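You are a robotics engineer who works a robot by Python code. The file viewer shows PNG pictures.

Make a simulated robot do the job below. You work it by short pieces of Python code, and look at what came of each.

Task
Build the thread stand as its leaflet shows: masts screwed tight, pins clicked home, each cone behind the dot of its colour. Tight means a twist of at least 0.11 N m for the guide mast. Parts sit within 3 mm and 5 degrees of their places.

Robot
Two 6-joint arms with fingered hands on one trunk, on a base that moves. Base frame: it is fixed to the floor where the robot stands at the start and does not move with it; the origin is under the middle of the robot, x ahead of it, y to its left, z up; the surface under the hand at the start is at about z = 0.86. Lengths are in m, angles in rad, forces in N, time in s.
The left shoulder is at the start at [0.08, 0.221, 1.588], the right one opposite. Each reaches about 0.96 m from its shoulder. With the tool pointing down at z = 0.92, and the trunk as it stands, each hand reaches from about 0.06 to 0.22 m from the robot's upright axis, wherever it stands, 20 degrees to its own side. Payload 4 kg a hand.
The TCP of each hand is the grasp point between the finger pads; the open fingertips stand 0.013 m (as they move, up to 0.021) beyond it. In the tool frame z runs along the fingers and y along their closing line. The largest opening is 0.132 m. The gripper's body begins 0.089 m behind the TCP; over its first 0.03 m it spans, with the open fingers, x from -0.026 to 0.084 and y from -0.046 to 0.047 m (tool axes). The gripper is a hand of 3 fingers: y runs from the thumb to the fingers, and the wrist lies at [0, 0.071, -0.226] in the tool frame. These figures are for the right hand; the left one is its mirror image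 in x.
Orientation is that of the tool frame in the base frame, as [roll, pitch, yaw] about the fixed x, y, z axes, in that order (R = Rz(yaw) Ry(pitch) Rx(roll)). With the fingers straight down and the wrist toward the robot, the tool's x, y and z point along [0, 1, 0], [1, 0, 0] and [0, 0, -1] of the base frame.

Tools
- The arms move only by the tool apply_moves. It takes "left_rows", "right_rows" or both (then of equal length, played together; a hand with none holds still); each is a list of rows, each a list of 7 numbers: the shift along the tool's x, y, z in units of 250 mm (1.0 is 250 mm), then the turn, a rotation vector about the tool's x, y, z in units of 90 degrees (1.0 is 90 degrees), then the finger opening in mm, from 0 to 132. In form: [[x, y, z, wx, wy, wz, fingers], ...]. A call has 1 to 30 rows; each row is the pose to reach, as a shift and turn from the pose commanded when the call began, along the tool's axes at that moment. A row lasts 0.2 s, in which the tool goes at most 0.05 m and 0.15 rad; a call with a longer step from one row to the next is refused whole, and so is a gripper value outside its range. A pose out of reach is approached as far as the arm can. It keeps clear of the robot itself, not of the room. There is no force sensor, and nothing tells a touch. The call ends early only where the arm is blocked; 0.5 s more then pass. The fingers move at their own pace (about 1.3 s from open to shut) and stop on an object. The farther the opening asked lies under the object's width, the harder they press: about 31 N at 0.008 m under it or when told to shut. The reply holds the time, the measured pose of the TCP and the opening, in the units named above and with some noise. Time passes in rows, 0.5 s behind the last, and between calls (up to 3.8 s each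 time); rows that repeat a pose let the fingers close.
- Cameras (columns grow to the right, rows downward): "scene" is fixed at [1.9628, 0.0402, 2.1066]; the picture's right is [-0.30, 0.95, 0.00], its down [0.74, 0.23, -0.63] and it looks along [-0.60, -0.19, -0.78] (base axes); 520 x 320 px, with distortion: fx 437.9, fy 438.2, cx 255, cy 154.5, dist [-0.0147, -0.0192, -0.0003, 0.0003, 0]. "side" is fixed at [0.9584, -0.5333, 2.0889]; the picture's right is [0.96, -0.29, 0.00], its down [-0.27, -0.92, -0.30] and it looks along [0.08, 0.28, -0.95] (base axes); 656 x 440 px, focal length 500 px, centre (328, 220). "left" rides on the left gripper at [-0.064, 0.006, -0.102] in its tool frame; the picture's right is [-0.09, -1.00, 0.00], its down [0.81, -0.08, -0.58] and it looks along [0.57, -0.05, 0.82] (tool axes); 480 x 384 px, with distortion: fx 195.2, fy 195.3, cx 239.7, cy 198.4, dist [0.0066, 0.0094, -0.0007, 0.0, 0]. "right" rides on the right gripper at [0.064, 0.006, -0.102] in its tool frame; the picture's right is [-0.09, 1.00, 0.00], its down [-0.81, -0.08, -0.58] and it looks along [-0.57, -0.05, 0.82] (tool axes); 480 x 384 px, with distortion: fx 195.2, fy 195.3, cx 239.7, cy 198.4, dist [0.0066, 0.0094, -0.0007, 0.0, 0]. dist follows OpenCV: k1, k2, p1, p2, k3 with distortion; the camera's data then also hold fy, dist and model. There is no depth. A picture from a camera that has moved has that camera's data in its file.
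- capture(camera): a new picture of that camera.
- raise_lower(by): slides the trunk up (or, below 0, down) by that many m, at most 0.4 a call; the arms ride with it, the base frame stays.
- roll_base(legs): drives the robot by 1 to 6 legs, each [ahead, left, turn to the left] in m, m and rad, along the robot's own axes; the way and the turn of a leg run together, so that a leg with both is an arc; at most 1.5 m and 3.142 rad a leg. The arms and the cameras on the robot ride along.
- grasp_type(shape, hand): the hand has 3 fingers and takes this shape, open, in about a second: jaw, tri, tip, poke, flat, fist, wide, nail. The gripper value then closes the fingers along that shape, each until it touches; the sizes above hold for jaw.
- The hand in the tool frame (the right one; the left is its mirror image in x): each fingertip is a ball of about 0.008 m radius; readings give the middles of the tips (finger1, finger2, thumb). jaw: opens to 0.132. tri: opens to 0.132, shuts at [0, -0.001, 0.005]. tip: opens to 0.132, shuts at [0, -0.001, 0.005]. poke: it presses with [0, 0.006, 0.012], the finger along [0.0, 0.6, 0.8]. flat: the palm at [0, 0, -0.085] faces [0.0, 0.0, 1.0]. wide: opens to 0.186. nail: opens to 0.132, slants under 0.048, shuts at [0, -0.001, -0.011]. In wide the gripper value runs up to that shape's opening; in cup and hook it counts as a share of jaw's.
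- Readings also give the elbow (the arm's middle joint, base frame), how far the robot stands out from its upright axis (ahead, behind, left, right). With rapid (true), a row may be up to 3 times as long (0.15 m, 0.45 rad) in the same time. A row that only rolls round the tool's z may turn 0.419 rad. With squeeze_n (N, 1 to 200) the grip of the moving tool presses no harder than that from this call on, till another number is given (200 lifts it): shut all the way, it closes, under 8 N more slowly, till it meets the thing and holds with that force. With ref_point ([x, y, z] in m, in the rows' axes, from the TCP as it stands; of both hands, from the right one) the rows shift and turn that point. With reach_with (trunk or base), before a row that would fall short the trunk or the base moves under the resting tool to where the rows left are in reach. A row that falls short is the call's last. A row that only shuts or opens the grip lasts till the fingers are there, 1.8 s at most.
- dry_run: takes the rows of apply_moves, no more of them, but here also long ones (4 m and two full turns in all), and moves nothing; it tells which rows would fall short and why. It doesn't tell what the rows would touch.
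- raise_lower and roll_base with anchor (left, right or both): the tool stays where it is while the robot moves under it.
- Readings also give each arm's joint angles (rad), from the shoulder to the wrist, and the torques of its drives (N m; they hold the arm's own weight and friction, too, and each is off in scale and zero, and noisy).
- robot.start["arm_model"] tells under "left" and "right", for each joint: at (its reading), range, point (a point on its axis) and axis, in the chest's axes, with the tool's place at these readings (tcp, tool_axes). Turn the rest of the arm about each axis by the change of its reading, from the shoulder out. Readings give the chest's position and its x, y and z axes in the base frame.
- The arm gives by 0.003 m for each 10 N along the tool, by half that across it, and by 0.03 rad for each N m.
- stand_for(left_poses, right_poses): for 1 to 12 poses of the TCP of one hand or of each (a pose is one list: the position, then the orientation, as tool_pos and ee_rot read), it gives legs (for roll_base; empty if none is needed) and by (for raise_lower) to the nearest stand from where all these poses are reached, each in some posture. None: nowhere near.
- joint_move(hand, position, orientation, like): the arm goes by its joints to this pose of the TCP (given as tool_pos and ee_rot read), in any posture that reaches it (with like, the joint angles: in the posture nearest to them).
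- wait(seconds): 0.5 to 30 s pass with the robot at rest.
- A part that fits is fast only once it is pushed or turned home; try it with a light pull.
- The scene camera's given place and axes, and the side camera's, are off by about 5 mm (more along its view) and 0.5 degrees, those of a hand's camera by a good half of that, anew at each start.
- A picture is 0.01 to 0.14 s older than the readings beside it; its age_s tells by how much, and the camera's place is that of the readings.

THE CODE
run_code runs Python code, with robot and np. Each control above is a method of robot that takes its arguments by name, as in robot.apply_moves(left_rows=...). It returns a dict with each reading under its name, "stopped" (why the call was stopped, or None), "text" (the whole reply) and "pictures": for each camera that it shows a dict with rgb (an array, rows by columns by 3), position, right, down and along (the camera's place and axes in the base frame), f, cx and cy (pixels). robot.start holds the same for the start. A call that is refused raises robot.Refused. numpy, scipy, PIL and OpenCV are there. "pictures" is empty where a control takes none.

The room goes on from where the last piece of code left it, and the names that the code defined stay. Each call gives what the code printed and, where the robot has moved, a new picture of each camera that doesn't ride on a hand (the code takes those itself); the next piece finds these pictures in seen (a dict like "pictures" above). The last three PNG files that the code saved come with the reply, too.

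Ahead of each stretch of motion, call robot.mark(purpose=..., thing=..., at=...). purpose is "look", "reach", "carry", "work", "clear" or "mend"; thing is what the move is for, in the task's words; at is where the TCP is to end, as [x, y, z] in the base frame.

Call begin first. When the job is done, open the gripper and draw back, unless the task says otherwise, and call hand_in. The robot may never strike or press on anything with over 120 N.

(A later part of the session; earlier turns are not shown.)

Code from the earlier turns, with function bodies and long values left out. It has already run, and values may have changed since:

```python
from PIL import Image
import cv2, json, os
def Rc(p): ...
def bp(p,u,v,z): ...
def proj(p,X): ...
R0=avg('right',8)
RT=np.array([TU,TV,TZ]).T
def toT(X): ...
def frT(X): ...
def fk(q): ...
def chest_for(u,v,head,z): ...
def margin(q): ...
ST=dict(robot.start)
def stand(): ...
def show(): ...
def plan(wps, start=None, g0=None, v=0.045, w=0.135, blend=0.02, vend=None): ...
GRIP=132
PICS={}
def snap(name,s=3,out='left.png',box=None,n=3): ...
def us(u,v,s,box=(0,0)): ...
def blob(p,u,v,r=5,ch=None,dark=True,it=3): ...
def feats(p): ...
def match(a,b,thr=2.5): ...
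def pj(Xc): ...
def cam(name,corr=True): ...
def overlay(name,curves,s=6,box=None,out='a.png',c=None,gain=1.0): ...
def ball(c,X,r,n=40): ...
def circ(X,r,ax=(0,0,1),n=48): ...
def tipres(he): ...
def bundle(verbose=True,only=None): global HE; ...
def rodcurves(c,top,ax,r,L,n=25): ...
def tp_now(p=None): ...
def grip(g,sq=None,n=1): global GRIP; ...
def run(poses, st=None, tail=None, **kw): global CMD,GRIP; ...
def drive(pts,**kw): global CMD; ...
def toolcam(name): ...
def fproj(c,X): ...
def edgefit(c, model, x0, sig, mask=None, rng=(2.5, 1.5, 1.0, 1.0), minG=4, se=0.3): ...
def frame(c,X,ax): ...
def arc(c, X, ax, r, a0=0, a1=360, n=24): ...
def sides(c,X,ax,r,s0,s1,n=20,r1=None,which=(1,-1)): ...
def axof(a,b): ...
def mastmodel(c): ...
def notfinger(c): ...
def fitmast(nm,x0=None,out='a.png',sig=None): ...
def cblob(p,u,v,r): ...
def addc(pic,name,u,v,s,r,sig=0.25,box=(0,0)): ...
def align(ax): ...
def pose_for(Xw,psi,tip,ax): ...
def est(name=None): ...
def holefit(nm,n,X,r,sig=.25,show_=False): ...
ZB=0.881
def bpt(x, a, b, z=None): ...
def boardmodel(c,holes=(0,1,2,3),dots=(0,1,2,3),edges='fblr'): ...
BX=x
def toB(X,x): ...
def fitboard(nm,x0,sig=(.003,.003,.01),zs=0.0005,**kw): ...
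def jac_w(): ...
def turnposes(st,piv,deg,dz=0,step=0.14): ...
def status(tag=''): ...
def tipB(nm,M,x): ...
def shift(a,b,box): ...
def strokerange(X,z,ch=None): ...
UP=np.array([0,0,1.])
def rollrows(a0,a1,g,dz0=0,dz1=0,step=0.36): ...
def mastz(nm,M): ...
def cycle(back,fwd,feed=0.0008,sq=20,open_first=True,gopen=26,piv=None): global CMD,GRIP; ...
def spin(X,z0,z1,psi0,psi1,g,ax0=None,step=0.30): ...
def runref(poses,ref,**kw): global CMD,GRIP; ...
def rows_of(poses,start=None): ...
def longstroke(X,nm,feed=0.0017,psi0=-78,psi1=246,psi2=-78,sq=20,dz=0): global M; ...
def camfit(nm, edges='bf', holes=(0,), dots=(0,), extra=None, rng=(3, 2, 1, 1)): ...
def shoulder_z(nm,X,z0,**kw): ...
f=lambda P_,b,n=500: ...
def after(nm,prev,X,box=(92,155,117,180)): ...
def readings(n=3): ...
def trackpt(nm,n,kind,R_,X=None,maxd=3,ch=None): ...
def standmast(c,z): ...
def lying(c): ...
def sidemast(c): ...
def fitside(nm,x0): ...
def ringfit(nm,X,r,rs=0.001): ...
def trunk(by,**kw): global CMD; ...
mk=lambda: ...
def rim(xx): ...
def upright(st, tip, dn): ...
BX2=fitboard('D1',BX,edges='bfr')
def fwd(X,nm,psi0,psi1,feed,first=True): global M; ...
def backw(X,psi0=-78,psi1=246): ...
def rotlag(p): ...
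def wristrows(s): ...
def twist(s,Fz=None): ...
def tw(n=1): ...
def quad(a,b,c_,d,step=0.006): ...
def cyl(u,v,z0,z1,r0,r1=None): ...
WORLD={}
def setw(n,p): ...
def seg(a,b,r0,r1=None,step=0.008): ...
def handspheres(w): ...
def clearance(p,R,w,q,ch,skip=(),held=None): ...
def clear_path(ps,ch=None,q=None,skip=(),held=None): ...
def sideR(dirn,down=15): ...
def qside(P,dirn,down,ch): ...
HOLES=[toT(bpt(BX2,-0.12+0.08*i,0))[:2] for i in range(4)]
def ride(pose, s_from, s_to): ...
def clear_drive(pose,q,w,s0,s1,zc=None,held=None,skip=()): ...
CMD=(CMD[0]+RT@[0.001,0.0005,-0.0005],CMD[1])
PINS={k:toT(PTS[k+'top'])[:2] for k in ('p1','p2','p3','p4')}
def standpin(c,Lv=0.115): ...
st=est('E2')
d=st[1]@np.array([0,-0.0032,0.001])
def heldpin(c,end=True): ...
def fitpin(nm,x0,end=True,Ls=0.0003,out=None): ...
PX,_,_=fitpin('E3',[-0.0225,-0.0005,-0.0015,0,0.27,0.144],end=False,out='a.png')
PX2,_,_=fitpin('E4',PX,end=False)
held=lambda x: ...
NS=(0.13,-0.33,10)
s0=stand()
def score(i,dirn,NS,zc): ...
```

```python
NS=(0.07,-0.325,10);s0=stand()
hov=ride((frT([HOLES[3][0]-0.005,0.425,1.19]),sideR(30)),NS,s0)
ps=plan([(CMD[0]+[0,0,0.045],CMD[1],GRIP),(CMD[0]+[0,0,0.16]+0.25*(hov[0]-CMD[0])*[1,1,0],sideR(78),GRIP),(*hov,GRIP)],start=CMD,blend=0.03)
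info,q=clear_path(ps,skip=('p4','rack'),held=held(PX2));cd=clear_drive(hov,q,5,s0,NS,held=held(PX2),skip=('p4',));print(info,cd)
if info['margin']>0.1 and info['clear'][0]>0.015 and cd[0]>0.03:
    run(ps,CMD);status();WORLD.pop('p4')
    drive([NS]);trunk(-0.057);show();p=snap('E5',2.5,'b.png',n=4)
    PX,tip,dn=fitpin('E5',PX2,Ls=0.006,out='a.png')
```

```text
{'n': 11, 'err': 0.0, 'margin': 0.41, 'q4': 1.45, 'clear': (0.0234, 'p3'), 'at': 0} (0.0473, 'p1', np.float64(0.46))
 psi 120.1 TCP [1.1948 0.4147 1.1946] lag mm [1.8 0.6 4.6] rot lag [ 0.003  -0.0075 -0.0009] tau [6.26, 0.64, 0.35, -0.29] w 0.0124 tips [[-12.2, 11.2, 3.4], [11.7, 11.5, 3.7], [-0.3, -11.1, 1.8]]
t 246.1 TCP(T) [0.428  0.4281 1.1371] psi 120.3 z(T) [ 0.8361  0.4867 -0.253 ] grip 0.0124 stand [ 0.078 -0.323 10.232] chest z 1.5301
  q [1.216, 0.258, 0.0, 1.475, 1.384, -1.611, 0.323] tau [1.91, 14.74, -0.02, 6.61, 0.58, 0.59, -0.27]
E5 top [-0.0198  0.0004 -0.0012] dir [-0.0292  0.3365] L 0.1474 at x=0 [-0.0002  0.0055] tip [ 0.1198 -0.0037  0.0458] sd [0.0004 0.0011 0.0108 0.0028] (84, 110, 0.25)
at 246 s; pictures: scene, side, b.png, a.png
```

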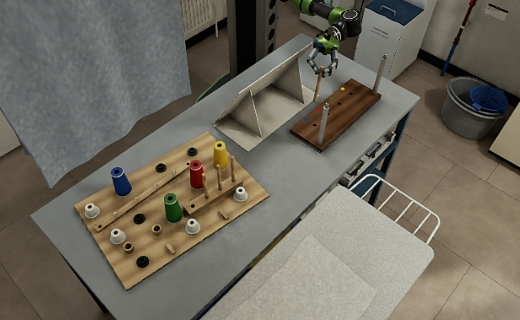

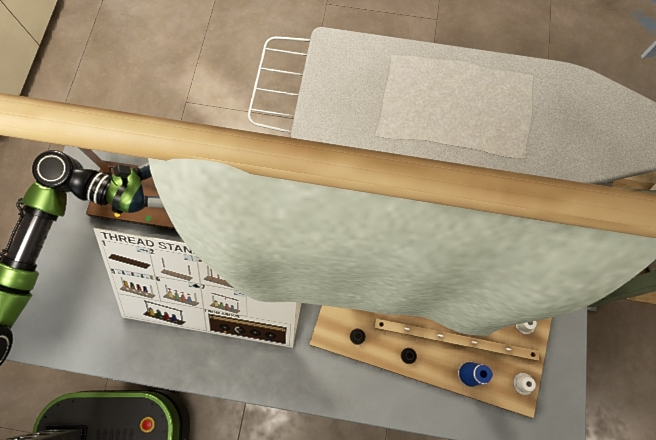

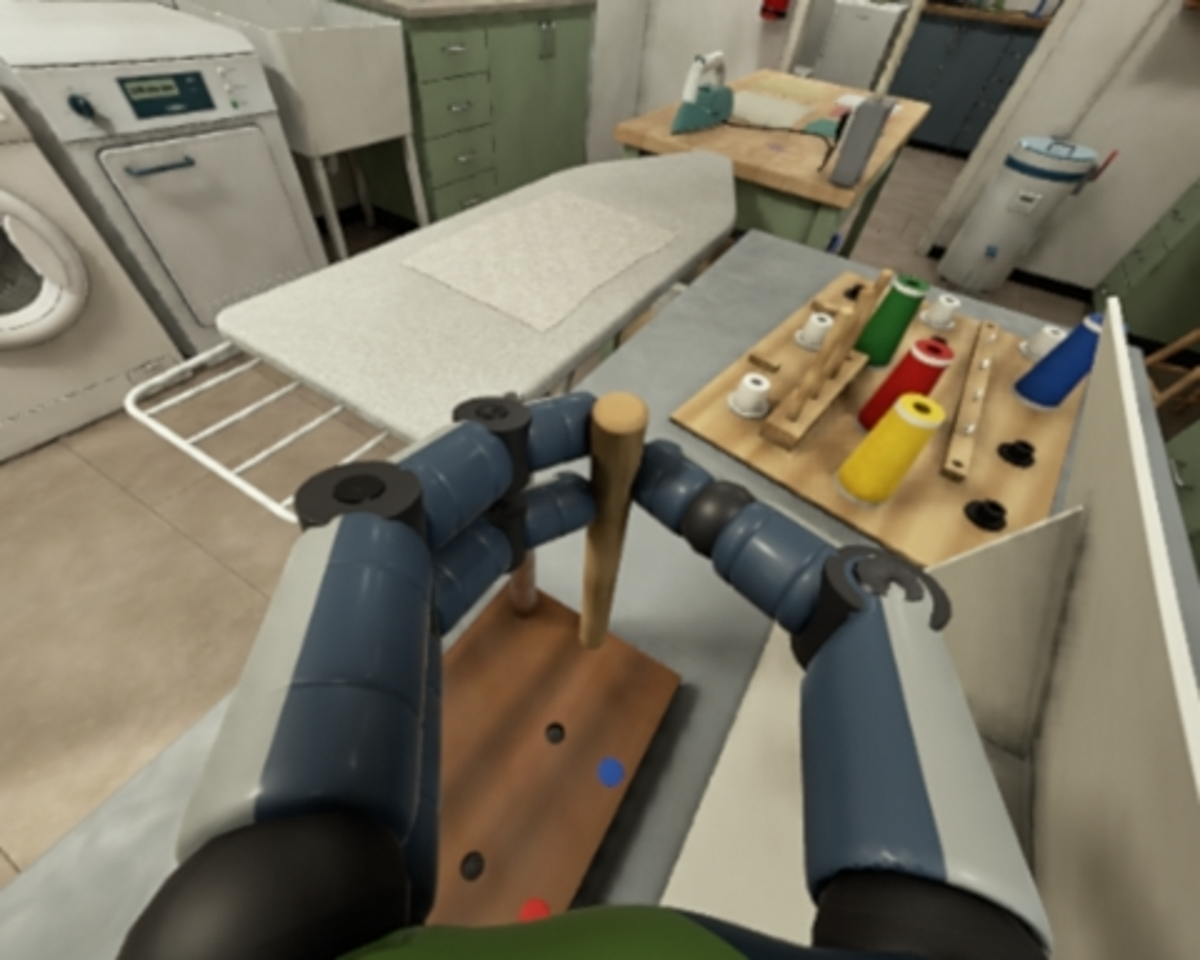

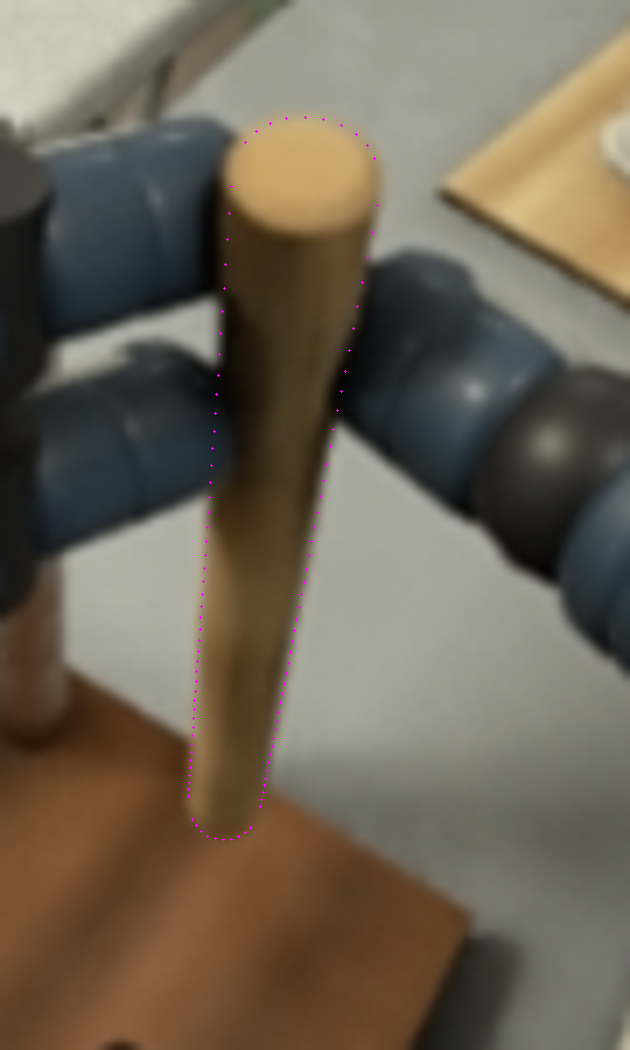

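```python
PX,tip,dn=fitpin('E5',[*PX[:5],0.145])
c=cam('E5');X4,r4,inf=ringfit('E5',bp(c,*us(555,733,2.5),0.881),0.0062,0.0003);print(toT(X4),r4,inf)
st=est('E5');Ru=upright(st,tip,dn)
tgt=(np.array([X4[0],X4[1],0.893])-Ru@tip,Ru,GRIP)
ps=plan([tgt],start=st,v=0.04);print(clear_path(ps)[0])
run(ps,st);status();p=snap('E6',2.5,None,n=4)
PX6,tip,dn=fitpin('E6',PX);c=cam('E6');tw_=c['t']+c['R']@tip;print('tip',toT(tw_),'axis',RT.T@c['R']@dn)
overlay('E6',[circ(tw_,0.006,n=20),circ(X4,0.006,n=20)],16,(210,230,270,295),'a.png');
```

```text
E5 top [-0.0197  0.0003 -0.0007] dir [-0.0283  0.3284] L 0.145 at x=0 [-0.0002  0.0057] tip [ 0.118  -0.0036  0.0445] sd [0.0004 0.0009 0.0045 0.0003] (83, 110, 0.26)
[0.4259 0.4376 0.881 ] 0.006397914323283892 (16, 28, 0.07)
{'n': 4, 'err': 0.0, 'margin': 0.41, 'q4': 1.08, 'clear': (0.0265, 'leaflet'), 'at': 1}
 psi 120.1 TCP [0.4215 0.4359 1.0184] lag mm [ 0.4  0.9 -0.7] rot lag [ 0.0014 -0.0011 -0.0009] tau [7.13, 0.57, 0.08, -0.22] w 0.0124 tips [[-11.2, 10.0, 3.0], [11.7, 11.5, 3.7], [-0.3, -11.1, 1.8]]
E6 top [-0.0205  0.0006 -0.0028] dir [-0.0272  0.3331] L 0.145 at x=0 [0.0001 0.0041] tip [ 0.1171 -0.0031  0.0431] sd [0.0005 0.0012 0.0124 0.0003] (73, 110, 0.22)
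tip [0.4254 0.4382 0.8931] axis [ 0.0042  0.003  -1.    ]
at 248 s; pictures: scene, side, a.png
```

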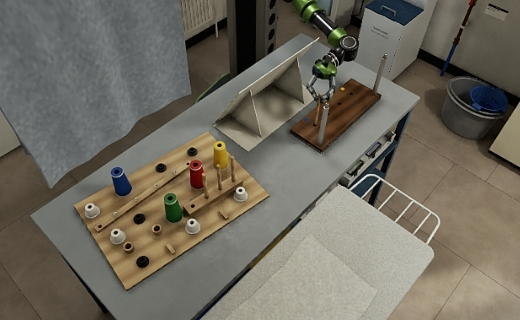

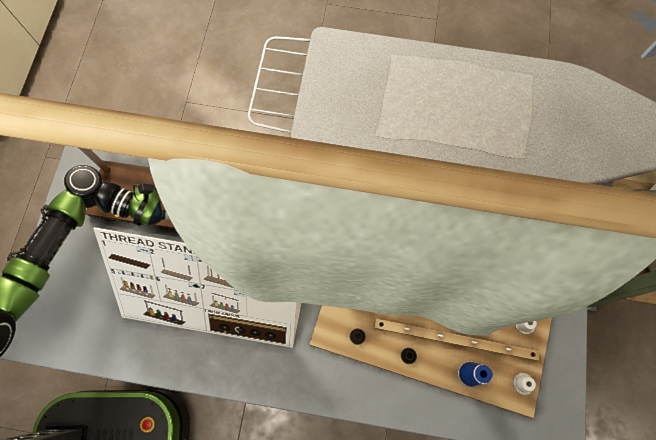

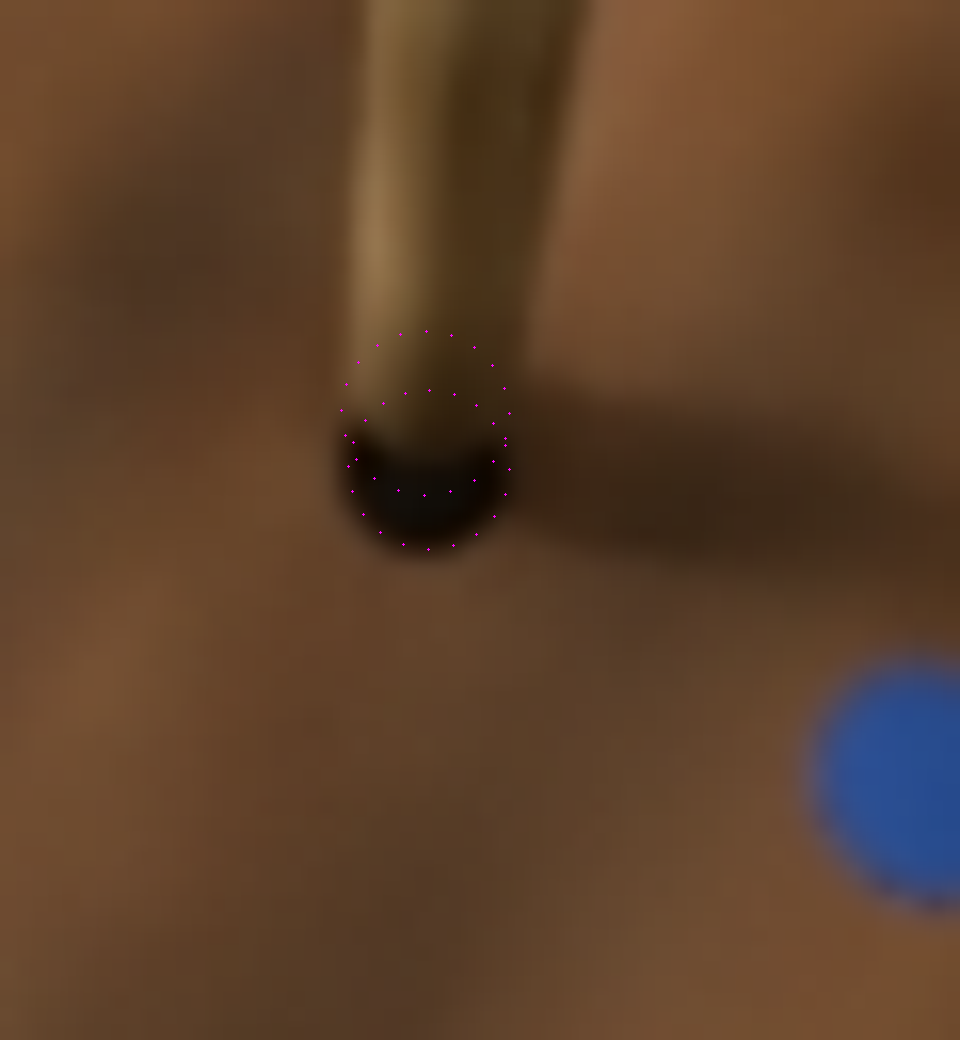

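```python
def fingermask(c):
    im=c['rgb'].astype(float);f_=(im[...,2]>im[...,0]-1)&(im.mean(2)<110);f_=cv2.morphologyEx(f_.astype(np.uint8),cv2.MORPH_OPEN,np.ones((11,11)));f_=cv2.dilate(f_,np.ones((5,5)))
    return lambda uv: f_[np.clip(uv[:,1].round().astype(int),0,383),np.clip(uv[:,0].round().astype(int),0,479)]==0
def fitpin(nm,x0,end=True,Ls=0.0003,out=None):
    c=toolcam(nm);x,sd,info=edgefit(c,heldpin(c,end),x0,[.001,.003,.001,.05,.03,Ls],fingermask(c),rng=(2.5,1.5,1,1));ax=np.array([1,x[3],x[4]]);ax/=np.linalg.norm(ax)
    print(nm,'top',x[:3],'dir',x[3:5],'L',x[5].round(4),'at x=0',(x[:3]-ax*x[0]/ax[0])[1:],'tip',x[:3]+ax*x[5],'sd',sd[[0,2,4,5]],info)
    if out: overlay(nm,[a for a,_ in heldpin(c,end)(x)],7,(205,140,295,290),out,c=c)
    return x,x[:3]+ax*x[5],ax
def nearhole(nm,X,r=0.0064,a=100):
    c=cam(nm)
    def m(x): return [arc(c,[x[0],x[1],ZB],[0,0,-1],r,-a,a,20)]
    x,sd,info=edgefit(c,m,X[:2],[.002,.002],rng=(2,1.5,1,1));return np.array([*x,ZB]),info
PX6,tip,dn=fitpin('E6',PX);c=cam('E6');tw_=c['t']+c['R']@tip;Xh,info=nearhole('E6',X4)
print('tip',toT(tw_),'hole',toT(Xh),info,'diff in tool axes',(tw_-Xh)*[1,1,0]@c['R'],'axis',RT.T@c['R']@dn)
ct=toolcam('E6');overlay('E6',[c['t']+a@c['R'].T for a,_ in heldpin(ct)(PX6)]+[arc(c,Xh,[0,0,-1],0.0064,-100,100,20)[0]],16,(215,225,265,275),'a.png',gain=1.6);
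```

```text
E6 top [-0.0206  0.0007 -0.0031] dir [-0.0293  0.3483] L 0.145 at x=0 [0.0001 0.0041] tip [ 0.1163 -0.0033  0.0446] sd [0.0003 0.0006 0.0035 0.0003] (89, 110, 0.23)
tip [0.4269 0.4389 0.8933] hole [0.4258 0.4379 0.881 ] (20, 20, 0.12) diff in tool axes [-0.0004  0.0003  0.0014] axis [ 0.0169  0.0082 -0.9998]
at 248 s; pictures: a.png
```

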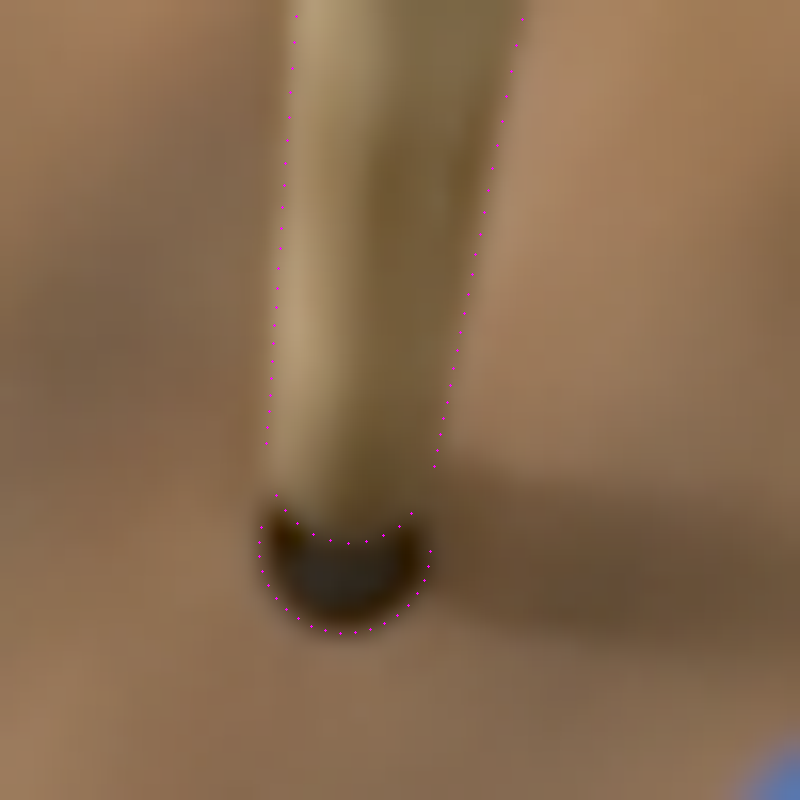

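```python
st=est('E6');tip2=tip+[0,0,0.0004];Ru=upright(st,tip,dn)
ps=[(np.array([Xh[0],Xh[1],z])-Ru@tip2,Ru,GRIP) for z in (0.887,0.883,0.880,0.877,0.874)]
run(ps,st);status();p=snap('E7',2.5,None,n=3);c=cam('E7');print('tip (old in-hand pose)',toT(c['t']+c['R']@tip2),'tau',ST['left_joint torques'])
PX7,_,_=fitpin('E7',PX6,end=False)
overlay('E7',[circ(Xh,0.0064,n=20)],8,(195,145,295,290),'a.png',gain=1.3);
```

```text
psi 120.0 TCP [0.4224 0.437  1.0018] lag mm [0.1 1.4 3.2] rot lag [ 0.003   0.002  -0.0018] tau [4.4, -0.12, 0.28, 0.1] w 0.0124 tips [[-11.2, 10.0, 3.0], [12.6, 9.8, 2.5], [-0.3, -11.1, 1.8]]
tip (old in-hand pose) [0.4255 0.439  0.8762] tau [2.04, 14.28, -0.1, 4.4, -0.12, 0.28, 0.1]
E7 top [-0.0213  0.0006 -0.0043] dir [-0.026   0.3351] L 0.145 at x=0 [0.0001 0.0028] tip [ 0.1162 -0.0029  0.0418] sd [0.0003 0.0007 0.0101 0.0003] (77, 100, 0.23)
at 249 s; pictures: scene, side, a.png
```

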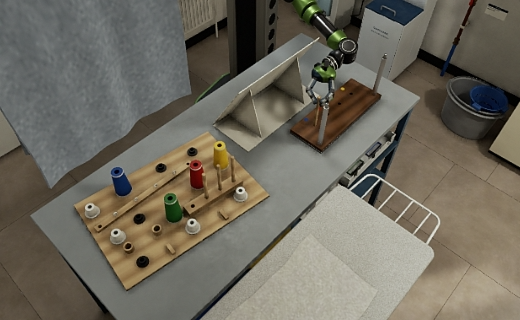

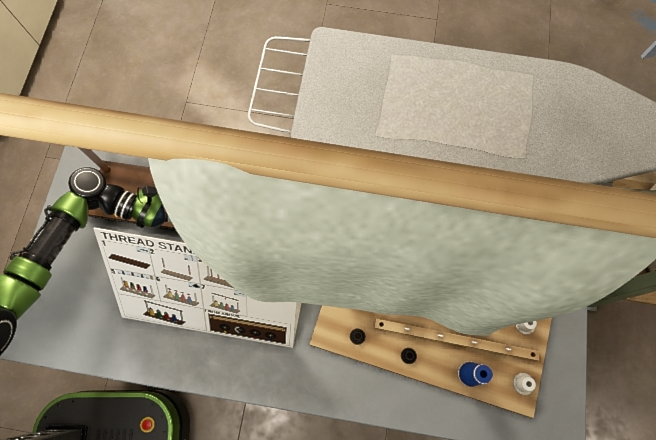

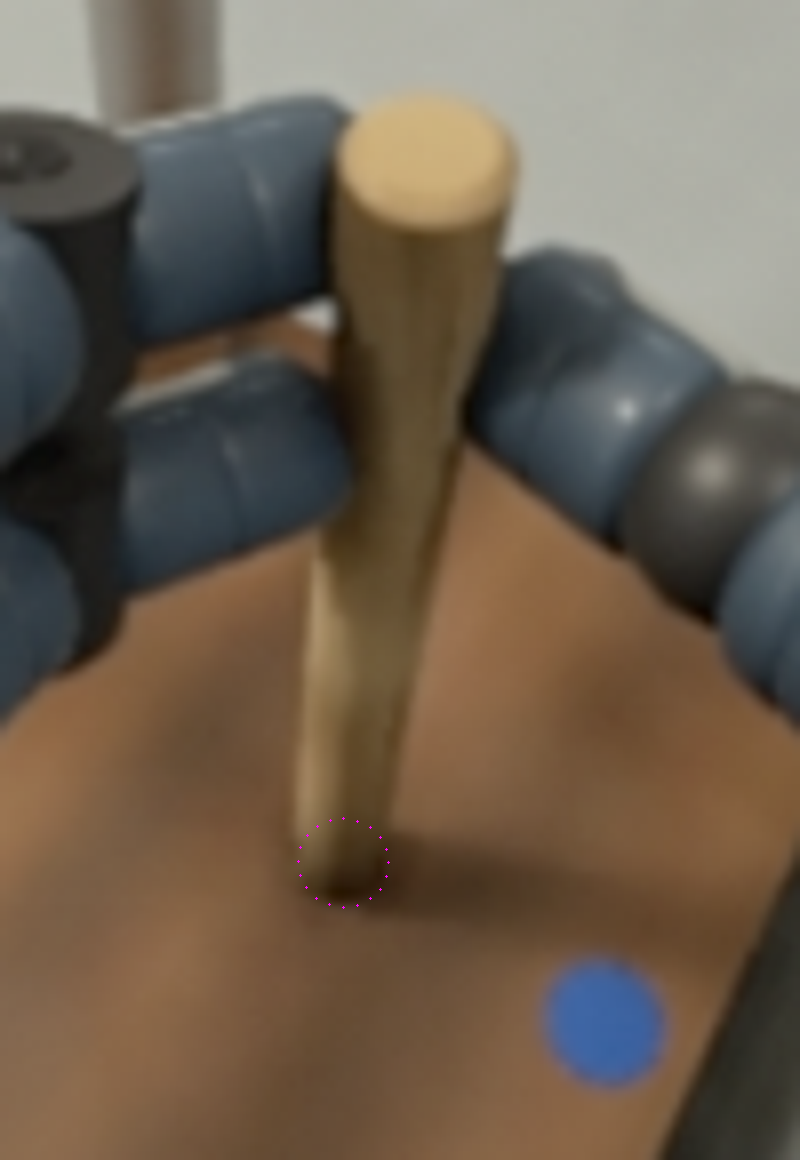

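```python
robot.mark(purpose='work',thing='pin',at=list(map(float,CMD[0]-[0,0,0.01])))
def fz(s0,s1):
    # vertical force the hand gets, from the change of shoulder, elbow and wrist torques
    q=np.array(s1['left_joint angles']);pp,RR,pts,axs=fk(q);j=[1,3,4,5,6];a=np.array([np.cross(axs[k],pp-pts[k])[2] for k in j]);w=1/np.array([1.0,0.4,0.08,0.2,0.06])**2
    d=np.array(s1['left_joint torques'])[j]-np.array(s0['left_joint torques'])[j];return -float((a*d*w).sum()/(a*a*w).sum())
def pintop(nm,x0):
    x,_,_=fitpin(nm,x0,end=False);c=cam(nm);print('   top (T)',toT(c['t']+c['R']@x[:3]),'Fz %.1f'%fz(FREE,ST));return x
FREE=PICS['E6']['st'];pintop('E7',PX7)
run([(CMD[0]-[0,0,dz],CMD[1],GRIP) for dz in (0.0025,0.005,0.007)],CMD);status();snap('E8',8,'a.png',box=(195,145,295,290));PX8=pintop('E8',PX7)
```

```text
E7 top [-0.0215  0.0007 -0.0049] dir [-0.0267  0.34  ] L 0.145 at x=0 [0.0001 0.0024] tip [ 0.1157 -0.0029  0.0418] sd [0.0003 0.0007 0.0101 0.0003] (74, 100, 0.2)
   top (T) [0.4244 0.4377 1.0227] Fz 3.8
 psi 120.1 TCP [0.4217 0.436  0.9979] lag mm [-0.5  0.4  6.3] rot lag [ 0.0096 -0.0015 -0.0006] tau [1.94, -1.31, 0.52, 0.74] w 0.0125 tips [[-11.2, 10.0, 3.0], [12.6, 9.8, 2.5], [-0.3, -11.1, 1.8]]
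E8 top [-0.0217  0.0008 -0.0049] dir [-0.0311  0.3381] L 0.145 at x=0 [0.0001 0.0025] tip [ 0.1156 -0.0035  0.0415] sd [0.0003 0.0007 0.01   0.0003] (75, 100, 0.23)
   top (T) [0.4237 0.4367 1.0203] Fz 10.1
at 250 s; pictures: scene, side, a.png
```

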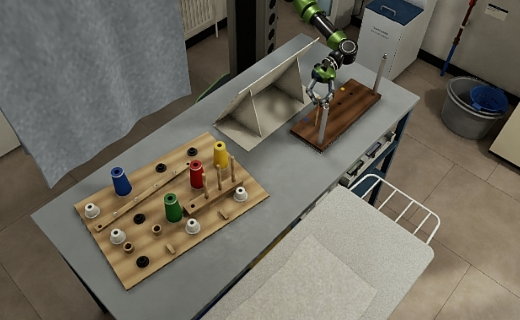

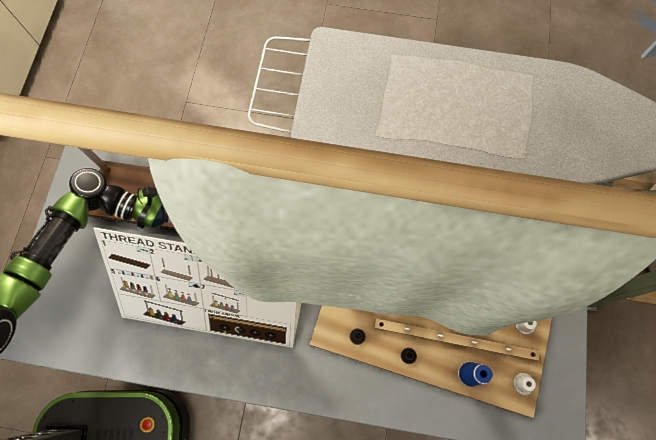

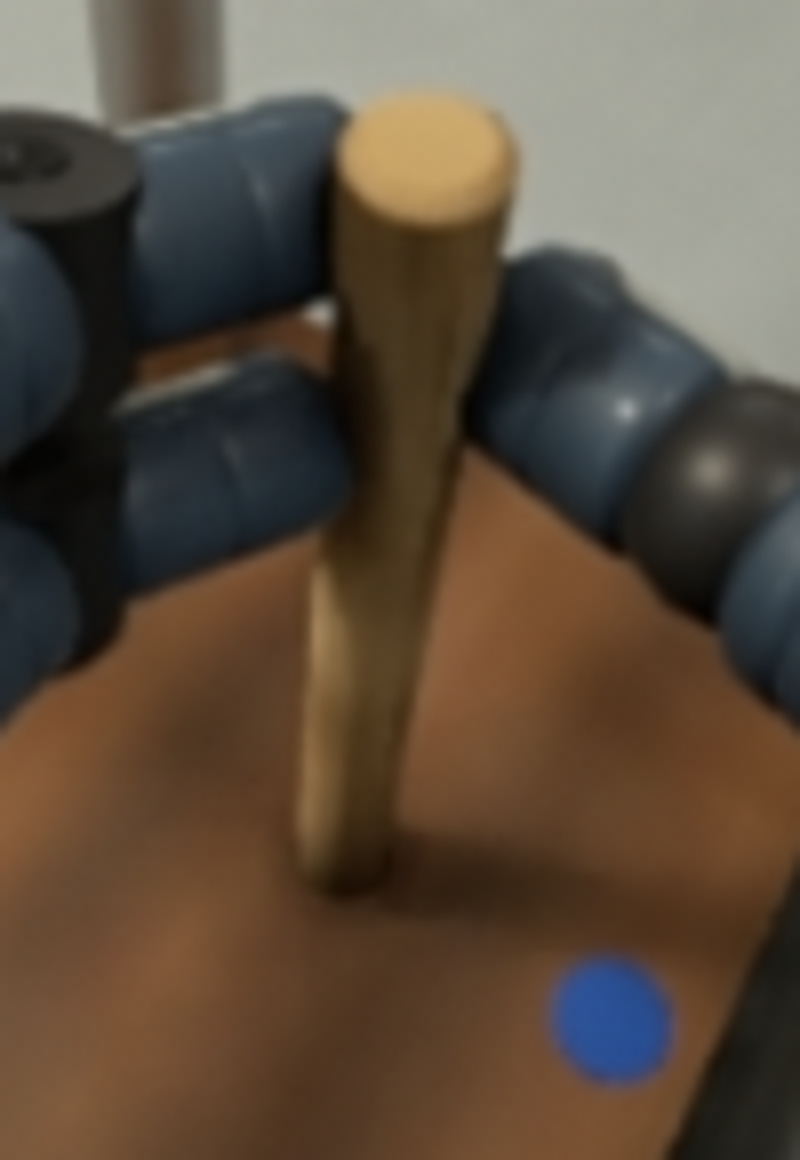

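```python
run([(CMD[0]-[0,0,dz],CMD[1],GRIP) for dz in (0.0025,0.005,0.007)],CMD);status();snap('E9',5,'a.png',box=(195,145,295,290));PX9=pintop('E9',PX8)
```

```text
psi 120.0 TCP [0.422  0.4345 0.9932] lag mm [-0.3 -1.2  8.6] rot lag [ 0.0132 -0.0032 -0.001 ] tau [-0.97, -2.37, 0.69, 1.2] w 0.0124 tips [[-11.2, 10.0, 3.0], [12.6, 9.8, 2.5], [-0.3, -11.1, 1.8]]
E9 top [-0.0221  0.001  -0.0053] dir [-0.0344  0.3436] L 0.145 at x=0 [0.0002 0.0023] tip [ 0.1149 -0.0038  0.0418] sd [0.0003 0.0006 0.0099 0.0003] (77, 100, 0.21)
   top (T) [0.4236 0.4355 1.0158] Fz 15.6
at 251 s; pictures: scene, side, a.png
```

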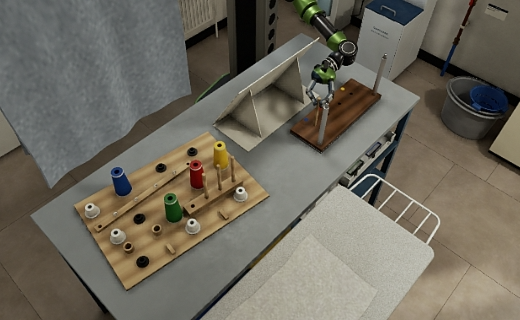

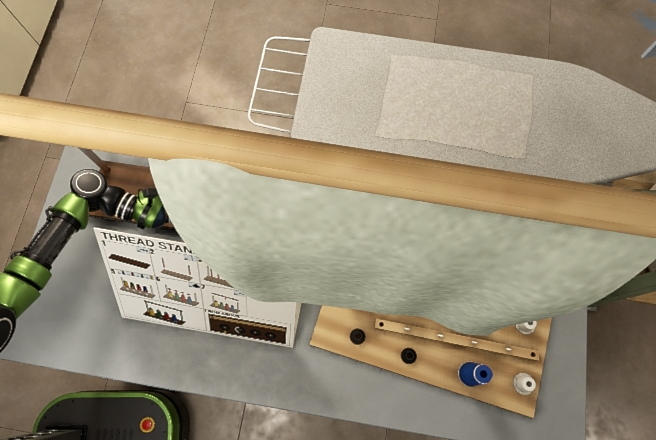

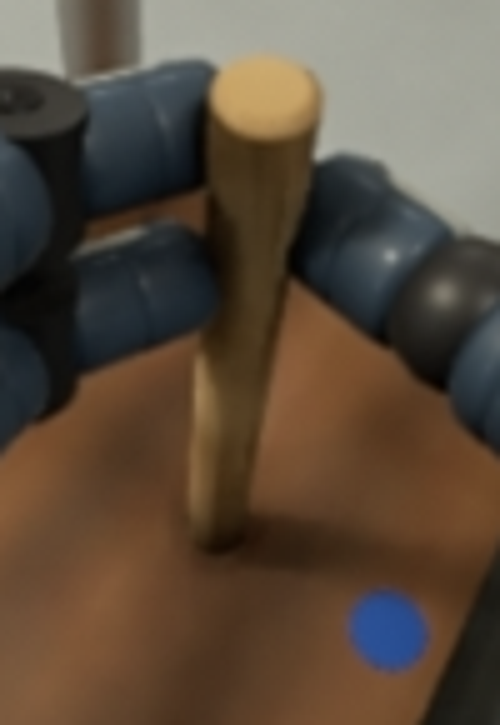

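```python
dl=RT@np.array([0.002,0.003,0])
run([(CMD[0]+dl*s-[0,0,dz],CMD[1],GRIP) for s,dz in ((0.5,0.002),(0.9,0.004),(1,0.006))],CMD);status();snap('E10',5,'a.png',box=(195,145,295,290));PX10=pintop('E10',PX9)
```

```text
psi 120.0 TCP [0.4231 0.4398 0.9917] lag mm [-1.2  1.2 13.1] rot lag [ 0.0159 -0.0021 -0.0025] tau [-3.45, -3.61, 0.87, 1.71] w 0.0141 tips [[-12.2, 10.2, 3.8], [12.3, 11.4, 2.9], [0.5, -10.7, 0.3]]
E10 top [-0.0235  0.0036 -0.0064] dir [-0.0758  0.3152] L 0.145 at x=0 [0.0018 0.001 ] tip [ 0.1144 -0.0069  0.0371] sd [0.0003 0.0007 0.0105 0.0003] (75, 100, 0.23)
   top (T) [0.4233 0.4419 1.0156] Fz 21.8
at 252 s; pictures: scene, side, a.png
```

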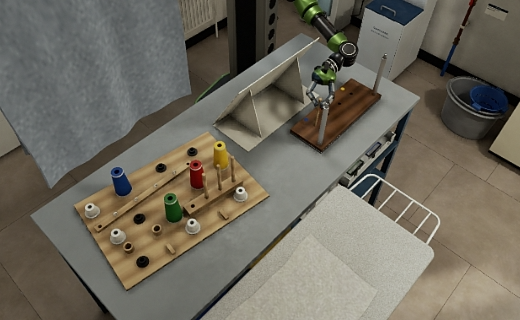

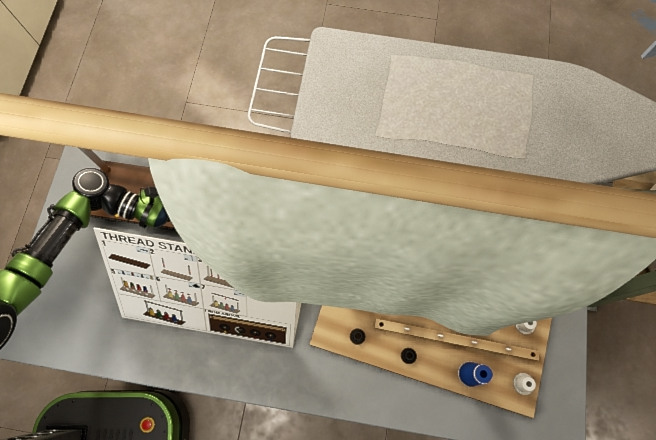

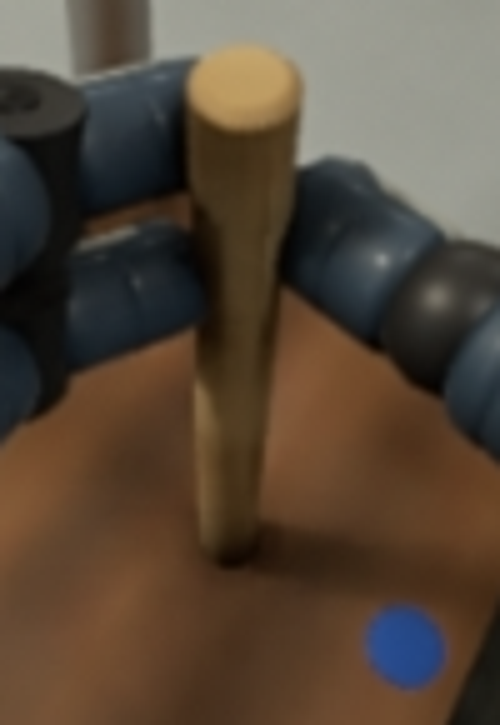

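```python
dl=RT@np.array([0.0003,-0.002,0])
run([(CMD[0]+dl*s+[0,0,dz],CMD[1],GRIP) for s,dz in ((0.5,0.006),(1,0.0115))],CMD);status();snap('E11',5,None);PX11=pintop('E11',PX10)
run([(CMD[0]+[0,0,0.005],CMD[1],GRIP)],CMD);status();snap('E12',5,'a.png',box=(195,145,295,290));PX12=pintop('E12',PX11)
```

```text
psi 120.1 TCP [0.4248 0.4368 0.9914] lag mm [0.3 0.2 1.3] rot lag [0.0035 0.0089 0.0006] tau [4.62, -0.05, -0.03, 0.15] w 0.0141 tips [[-12.2, 10.2, 3.8], [12.6, 12.3, 4.0], [0.6, -8.6, 0.4]]
E11 top [-0.0232  0.0033 -0.0078] dir [-0.0514  0.3256] L 0.145 at x=0 [ 0.0021 -0.0003] tip [ 0.1145 -0.0038  0.037 ] sd [0.0003 0.0006 0.0098 0.0003] (77, 100, 0.23)
   top (T) [0.4233 0.439  1.0162] Fz 3.7
 psi 120.0 TCP [0.4232 0.4373 0.9907] lag mm [-1.3  0.7 -4.4] rot lag [-0.0029  0.0114 -0.0016] tau [8.25, 1.74, -0.32, -0.53] w 0.0139 tips [[-12.2, 10.2, 3.8], [12.6, 12.3, 4.0], [0.6, -10.2, 1.9]]
E12 top [-0.023   0.0032 -0.0086] dir [-0.046   0.3578] L 0.145 at x=0 [ 0.0021 -0.0003] tip [ 0.1134 -0.0031  0.0402] sd [0.0003 0.0006 0.0095 0.0003] (77, 100, 0.23)
   top (T) [0.4223 0.439  1.0161] Fz -5.0
at 253 s; pictures: scene, side, a.png
```

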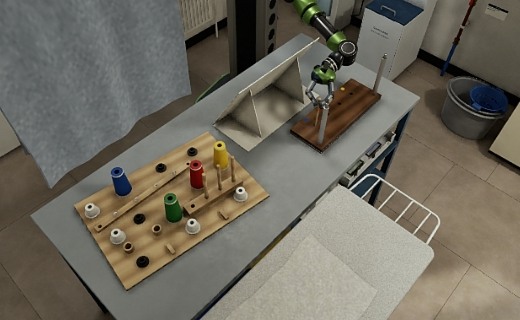

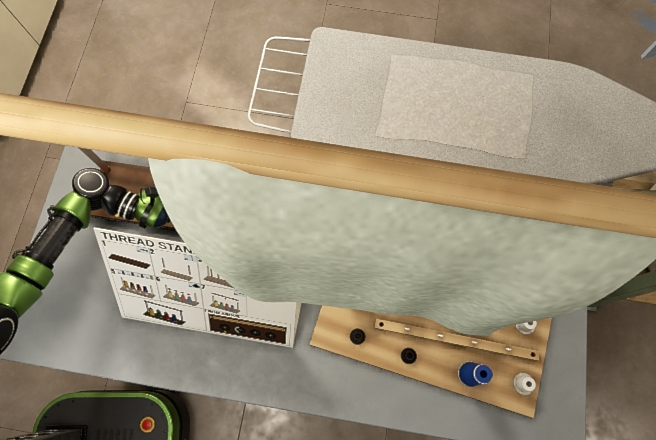

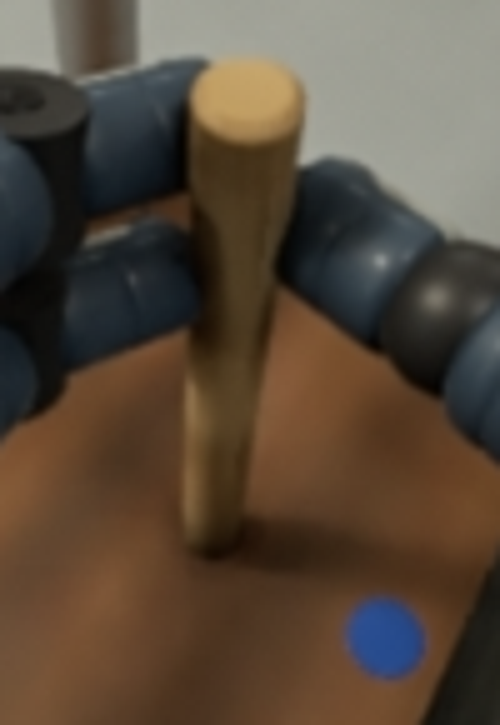

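```python
def rectify(c,u0,u1,s0,s1,ppm):
    # leaflet plane: bottom edge v=0.147, top edge v=0.298
    a=np.array([0,0.147,0.86]);d=np.array([0,0.151,0.267]);d/=np.linalg.norm(d)
    U,Sx=np.meshgrid(np.arange(u0,u1,1/ppm),np.arange(s1,s0,-1/ppm));Pw=frT(a+U[...,None]*np.array([1,0,0])+Sx[...,None]*d)
    uv=pj((Pw-c['position'])@Rc(c)).astype(np.float32);return cv2.remap(np.asarray(c['rgb']).astype(np.uint8),uv[...,0],uv[...,1],cv2.INTER_CUBIC)
a=rectify(cam('A2'),0.32,0.44,0.0,0.10,7000);b=rectify(R0,0.27,0.50,0.06,0.18,6000)
Image.fromarray(a).save('a.png');Image.fromarray(np.clip(b*1.5,0,255).astype(np.uint8)).save('b.png')
ims=[]
for nm,i,bx in [('B3',0,BX),('D8',3,BX2),('D1',3,BX2),('E5',3,BX2)]:
    c=cam(nm);X,_,_=ringfit(nm,bpt(bx,-0.12+0.08*i,0),0.0064,0.0002);uv=proj(c,X).round().astype(int)
    ims.append(overlay(nm,[circ(X,0.0064,n=30)]+[circ(X-[0,0,d],0.0064,n=n_) for d,n_ in ((0.010,8),(0.02,16))],14,(uv[0]-14,uv[1]-14,uv[0]+14,uv[1]+14),None,gain=1.6))
Image.fromarray(np.hstack(ims)).save('c.png')
```

```text
at 253 s; pictures: a.png, b.png, c.png
```

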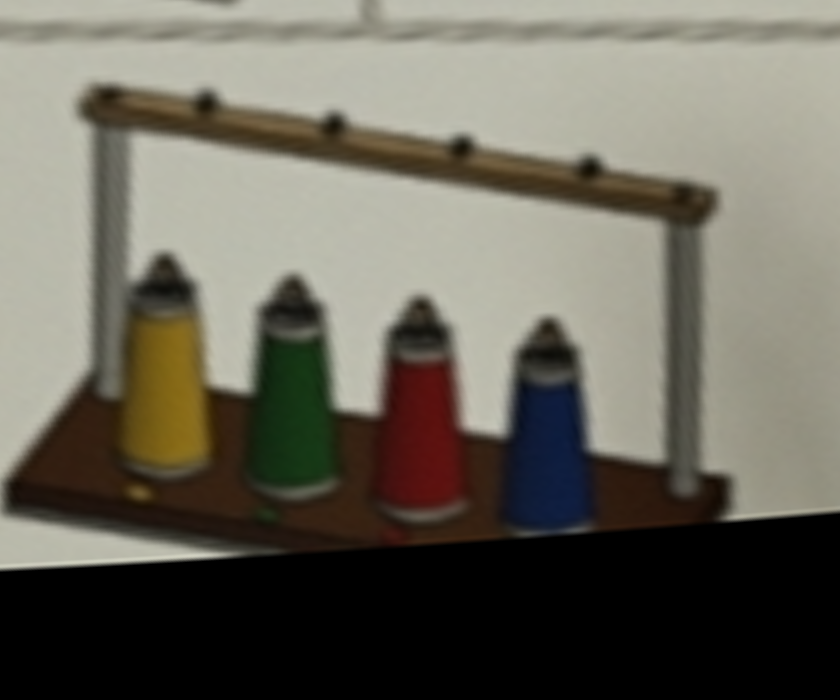

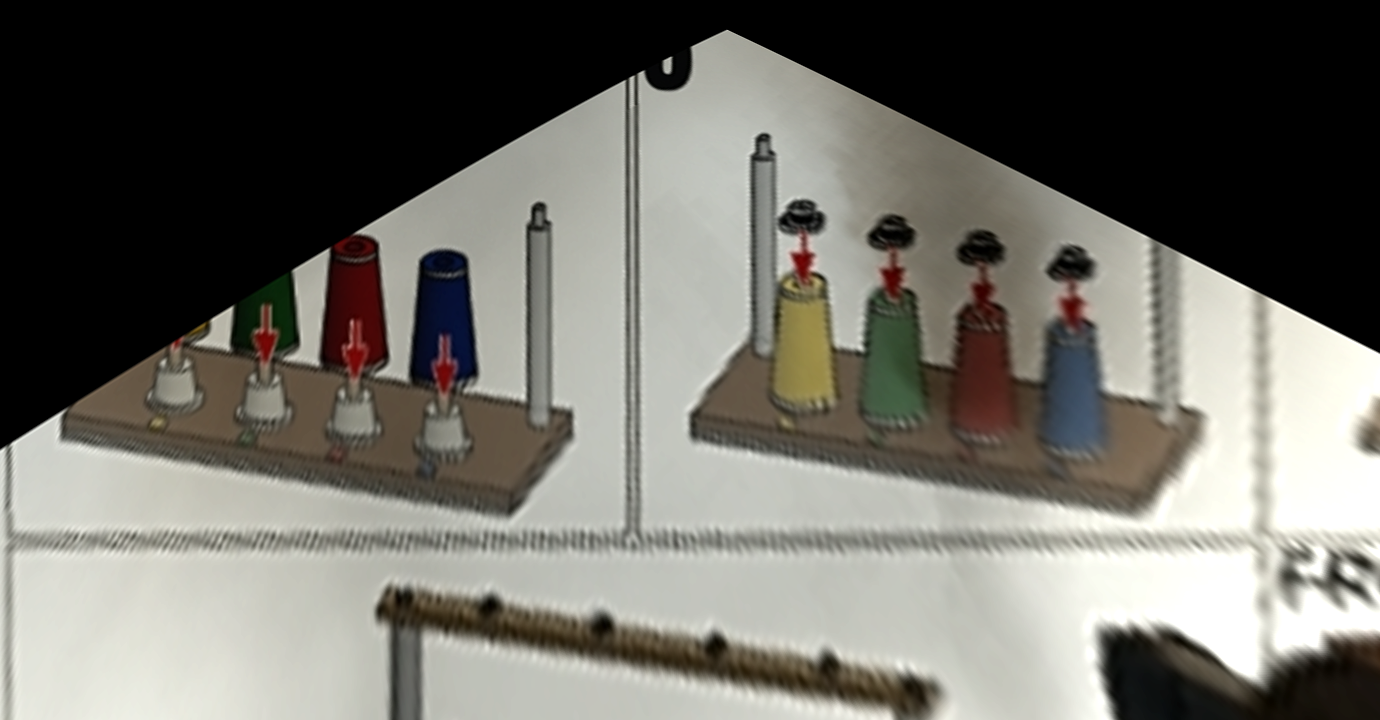

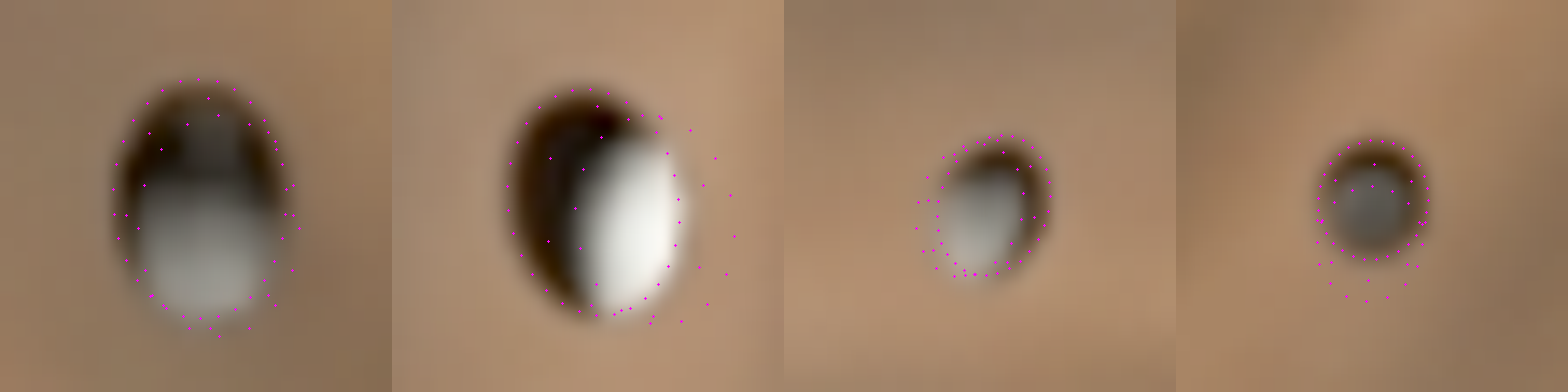

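```python
setw('q4',cyl(*HOLES[3],0.881,1.017,0.006))
def goto_rack(k,dirn=92,skip=()):
    NS=(PINS[k][0]-0.15,-0.335,10);s0=stand()
    hov=ride((frT([*PINS[k],1.19]),sideR(dirn)),NS,s0)
    up=(CMD[0]+[0,0,0.19-(CMD[0][2]-0.995)]-0.03*UP,CMD[1])
    ps=plan([(*up,26),(*hov,26)],start=CMD,g0=26,blend=0.03)
    info,q=clear_path(ps,skip=skip);cd=clear_drive(hov,q,26,s0,NS);print(info,cd)
    return ps,NS,info['margin']>0.08 and info['clear'][0]>0.012 and cd[0]>0.025 and info['err']<1e-3
robot.mark(purpose='clear',thing='pin',at=list(map(float,CMD[0]+[0,0,0.16])))
n_=(CMD[0]+RT@[0.002,-0.0005,-0.003],CMD[1])
run([(*n_,GRIP),(*n_,26)],CMD);status();snap('E13',5,'a.png',box=(195,145,295,290))
c=cam('E13');x,sd,info=edgefit(c,standpin(c),[*frT([*HOLES[3],1.016]),0,0,0.006],[.003,.003,.002,.03,.03,.00005],fingermask(c));print(toT(x[:3]),x[3:],sd,info)
ps,NS,ok=goto_rack('p3',skip=('q4',))
```

```text
psi 120.1 TCP [0.4278 0.4359 0.9931] lag mm [ 1.3 -0.2  1. ] rot lag [0.0005 0.0042 0.0004] tau [6.31, 0.59, 0.03, -0.16] w 0.0255 tips [[-11.6, 21.0, 5.2], [11.7, 20.6, 4.6], [0.2, -21.1, 3.6]]
[0.4274 0.4386 1.0173] [0.0177 0.0019 0.006 ] [0.0008 0.0001 0.0007 0.0155 0.0015 0.    ] (66, 70, 0.28)
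{'n': 13, 'err': 0.0, 'margin': 0.37, 'q4': 1.07, 'clear': (0.0273, 'leaflet:arm'), 'at': 0} (0.0581, 'leaflet', np.float64(0.67))
at 256 s; pictures: scene, side, a.png
```

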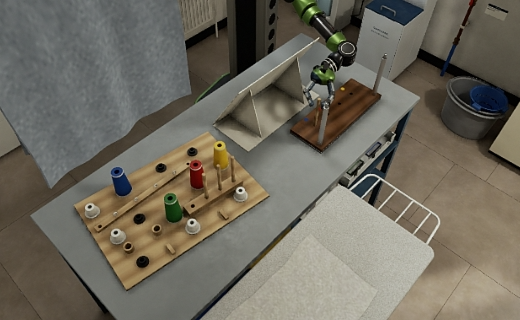

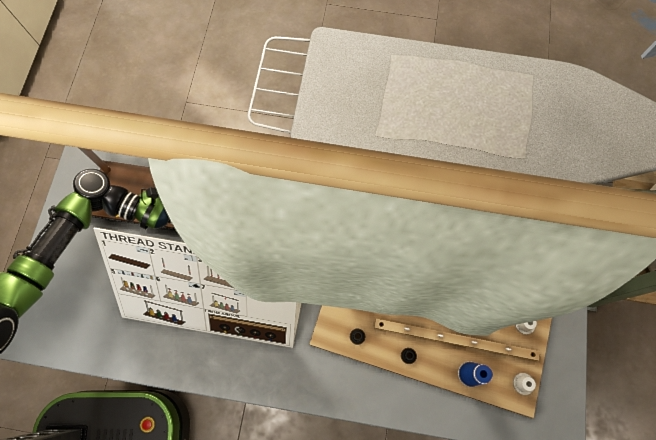

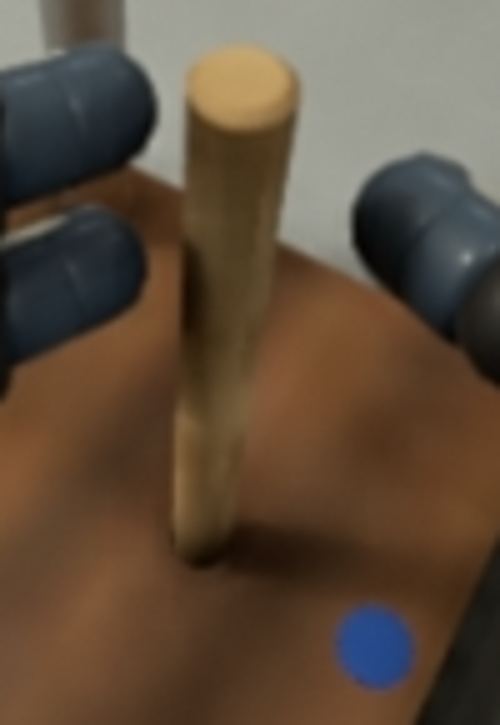

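```python
GS=np.array([0,0.0003,0.003])
def straddle(k,tag,dirn=92):
    # from the hover: one picture, down round the pin, one picture; returns the pin's offset in the tool frame
    snap(tag+'a',out=None)
    c=cam(tag+'a');st=(c['t'],c['R'])
    Rg=sideR(dirn,14);g=frT([*PINS[k],0.996])-Rg@GS+RT@[0.002,0.0005,0.001]
    ps=plan([(g+[0,0,0.05],Rg,26),(g,Rg,26)],start=st,v=0.04);info=clear_path(ps,skip=(k,))[0];print(info)
    assert info['clear'][0]>0.003 and info['margin']>0.1
    run(ps,st);status();snap(tag+'b',out=None);c=cam(tag+'b')
    x,sd,info=edgefit(c,standpin(c),[*frT([*PINS[k],1.0163]),0,0,0.006],[.002,.002,.0004,.005,.005,.00005],fingermask(c),rng=(5,3,1.5,1,1))
    T_=(x[:3]-c['t'])@c['R'];a_=-axof(x[3],x[4])@c['R'];at=T_-a_*T_[0]/a_[0];print('pin',toT(x[:3]),info,'top in tool',T_,'at x=0',at)
    overlay(tag+'b',[a for a,_ in standpin(c)(x)],5,(175,140,315,290),'a.png');return at,T_,a_
run(ps,CMD);status()
robot.mark(purpose='reach',thing='pin',at=list(map(float,frT([*PINS['p3'],0.996]))))
drive([NS]);show();at,T_,a_=straddle('p3','F1')
```

```text
psi -177.8 TCP [0.2261 0.4001 1.1923] lag mm [ 1.2 -2.8  2.3] rot lag [ 0.0009  0.0033 -0.0014] tau [7.05, 0.09, 1.11, -0.24] w 0.0255 tips [[-11.6, 21.0, 5.2], [11.7, 20.6, 4.6], [-0.4, -21.7, 4.3]]
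t 263.9 TCP(T) [0.9431 0.392  1.1925] psi -177.6 z(T) [-0.0406  0.9658 -0.2559] grip 0.0255 stand [ 0.797 -0.33  10.232] chest z 1.5301
  q [1.23, -0.255, 0.0, 2.208, 0.77, -0.768, 1.019] tau [1.7, 5.88, -0.29, 6.74, -0.05, 1.18, -0.17]
{'n': 6, 'err': 0.0, 'margin': 0.41, 'q4': 1.63, 'clear': (0.0123, 'red'), 'at': 5}
 psi -177.8 TCP [0.9388 0.389  0.9983] lag mm [0.3 0.8 0.6] rot lag [-0.0026  0.0066  0.0032] tau [7.42, -0.04, 0.31, -0.12] w 0.0255 tips [[-11.6, 21.0, 5.2], [11.7, 20.6, 4.6], [-0.4, -21.7, 4.3]]
pin [0.9358 0.3932 1.0165] (68, 70, 0.14) top in tool [-0.0195  0.003  -0.0004] at x=0 [0.     0.0029 0.0045]
at 266 s; pictures: scene, side, a.png
```

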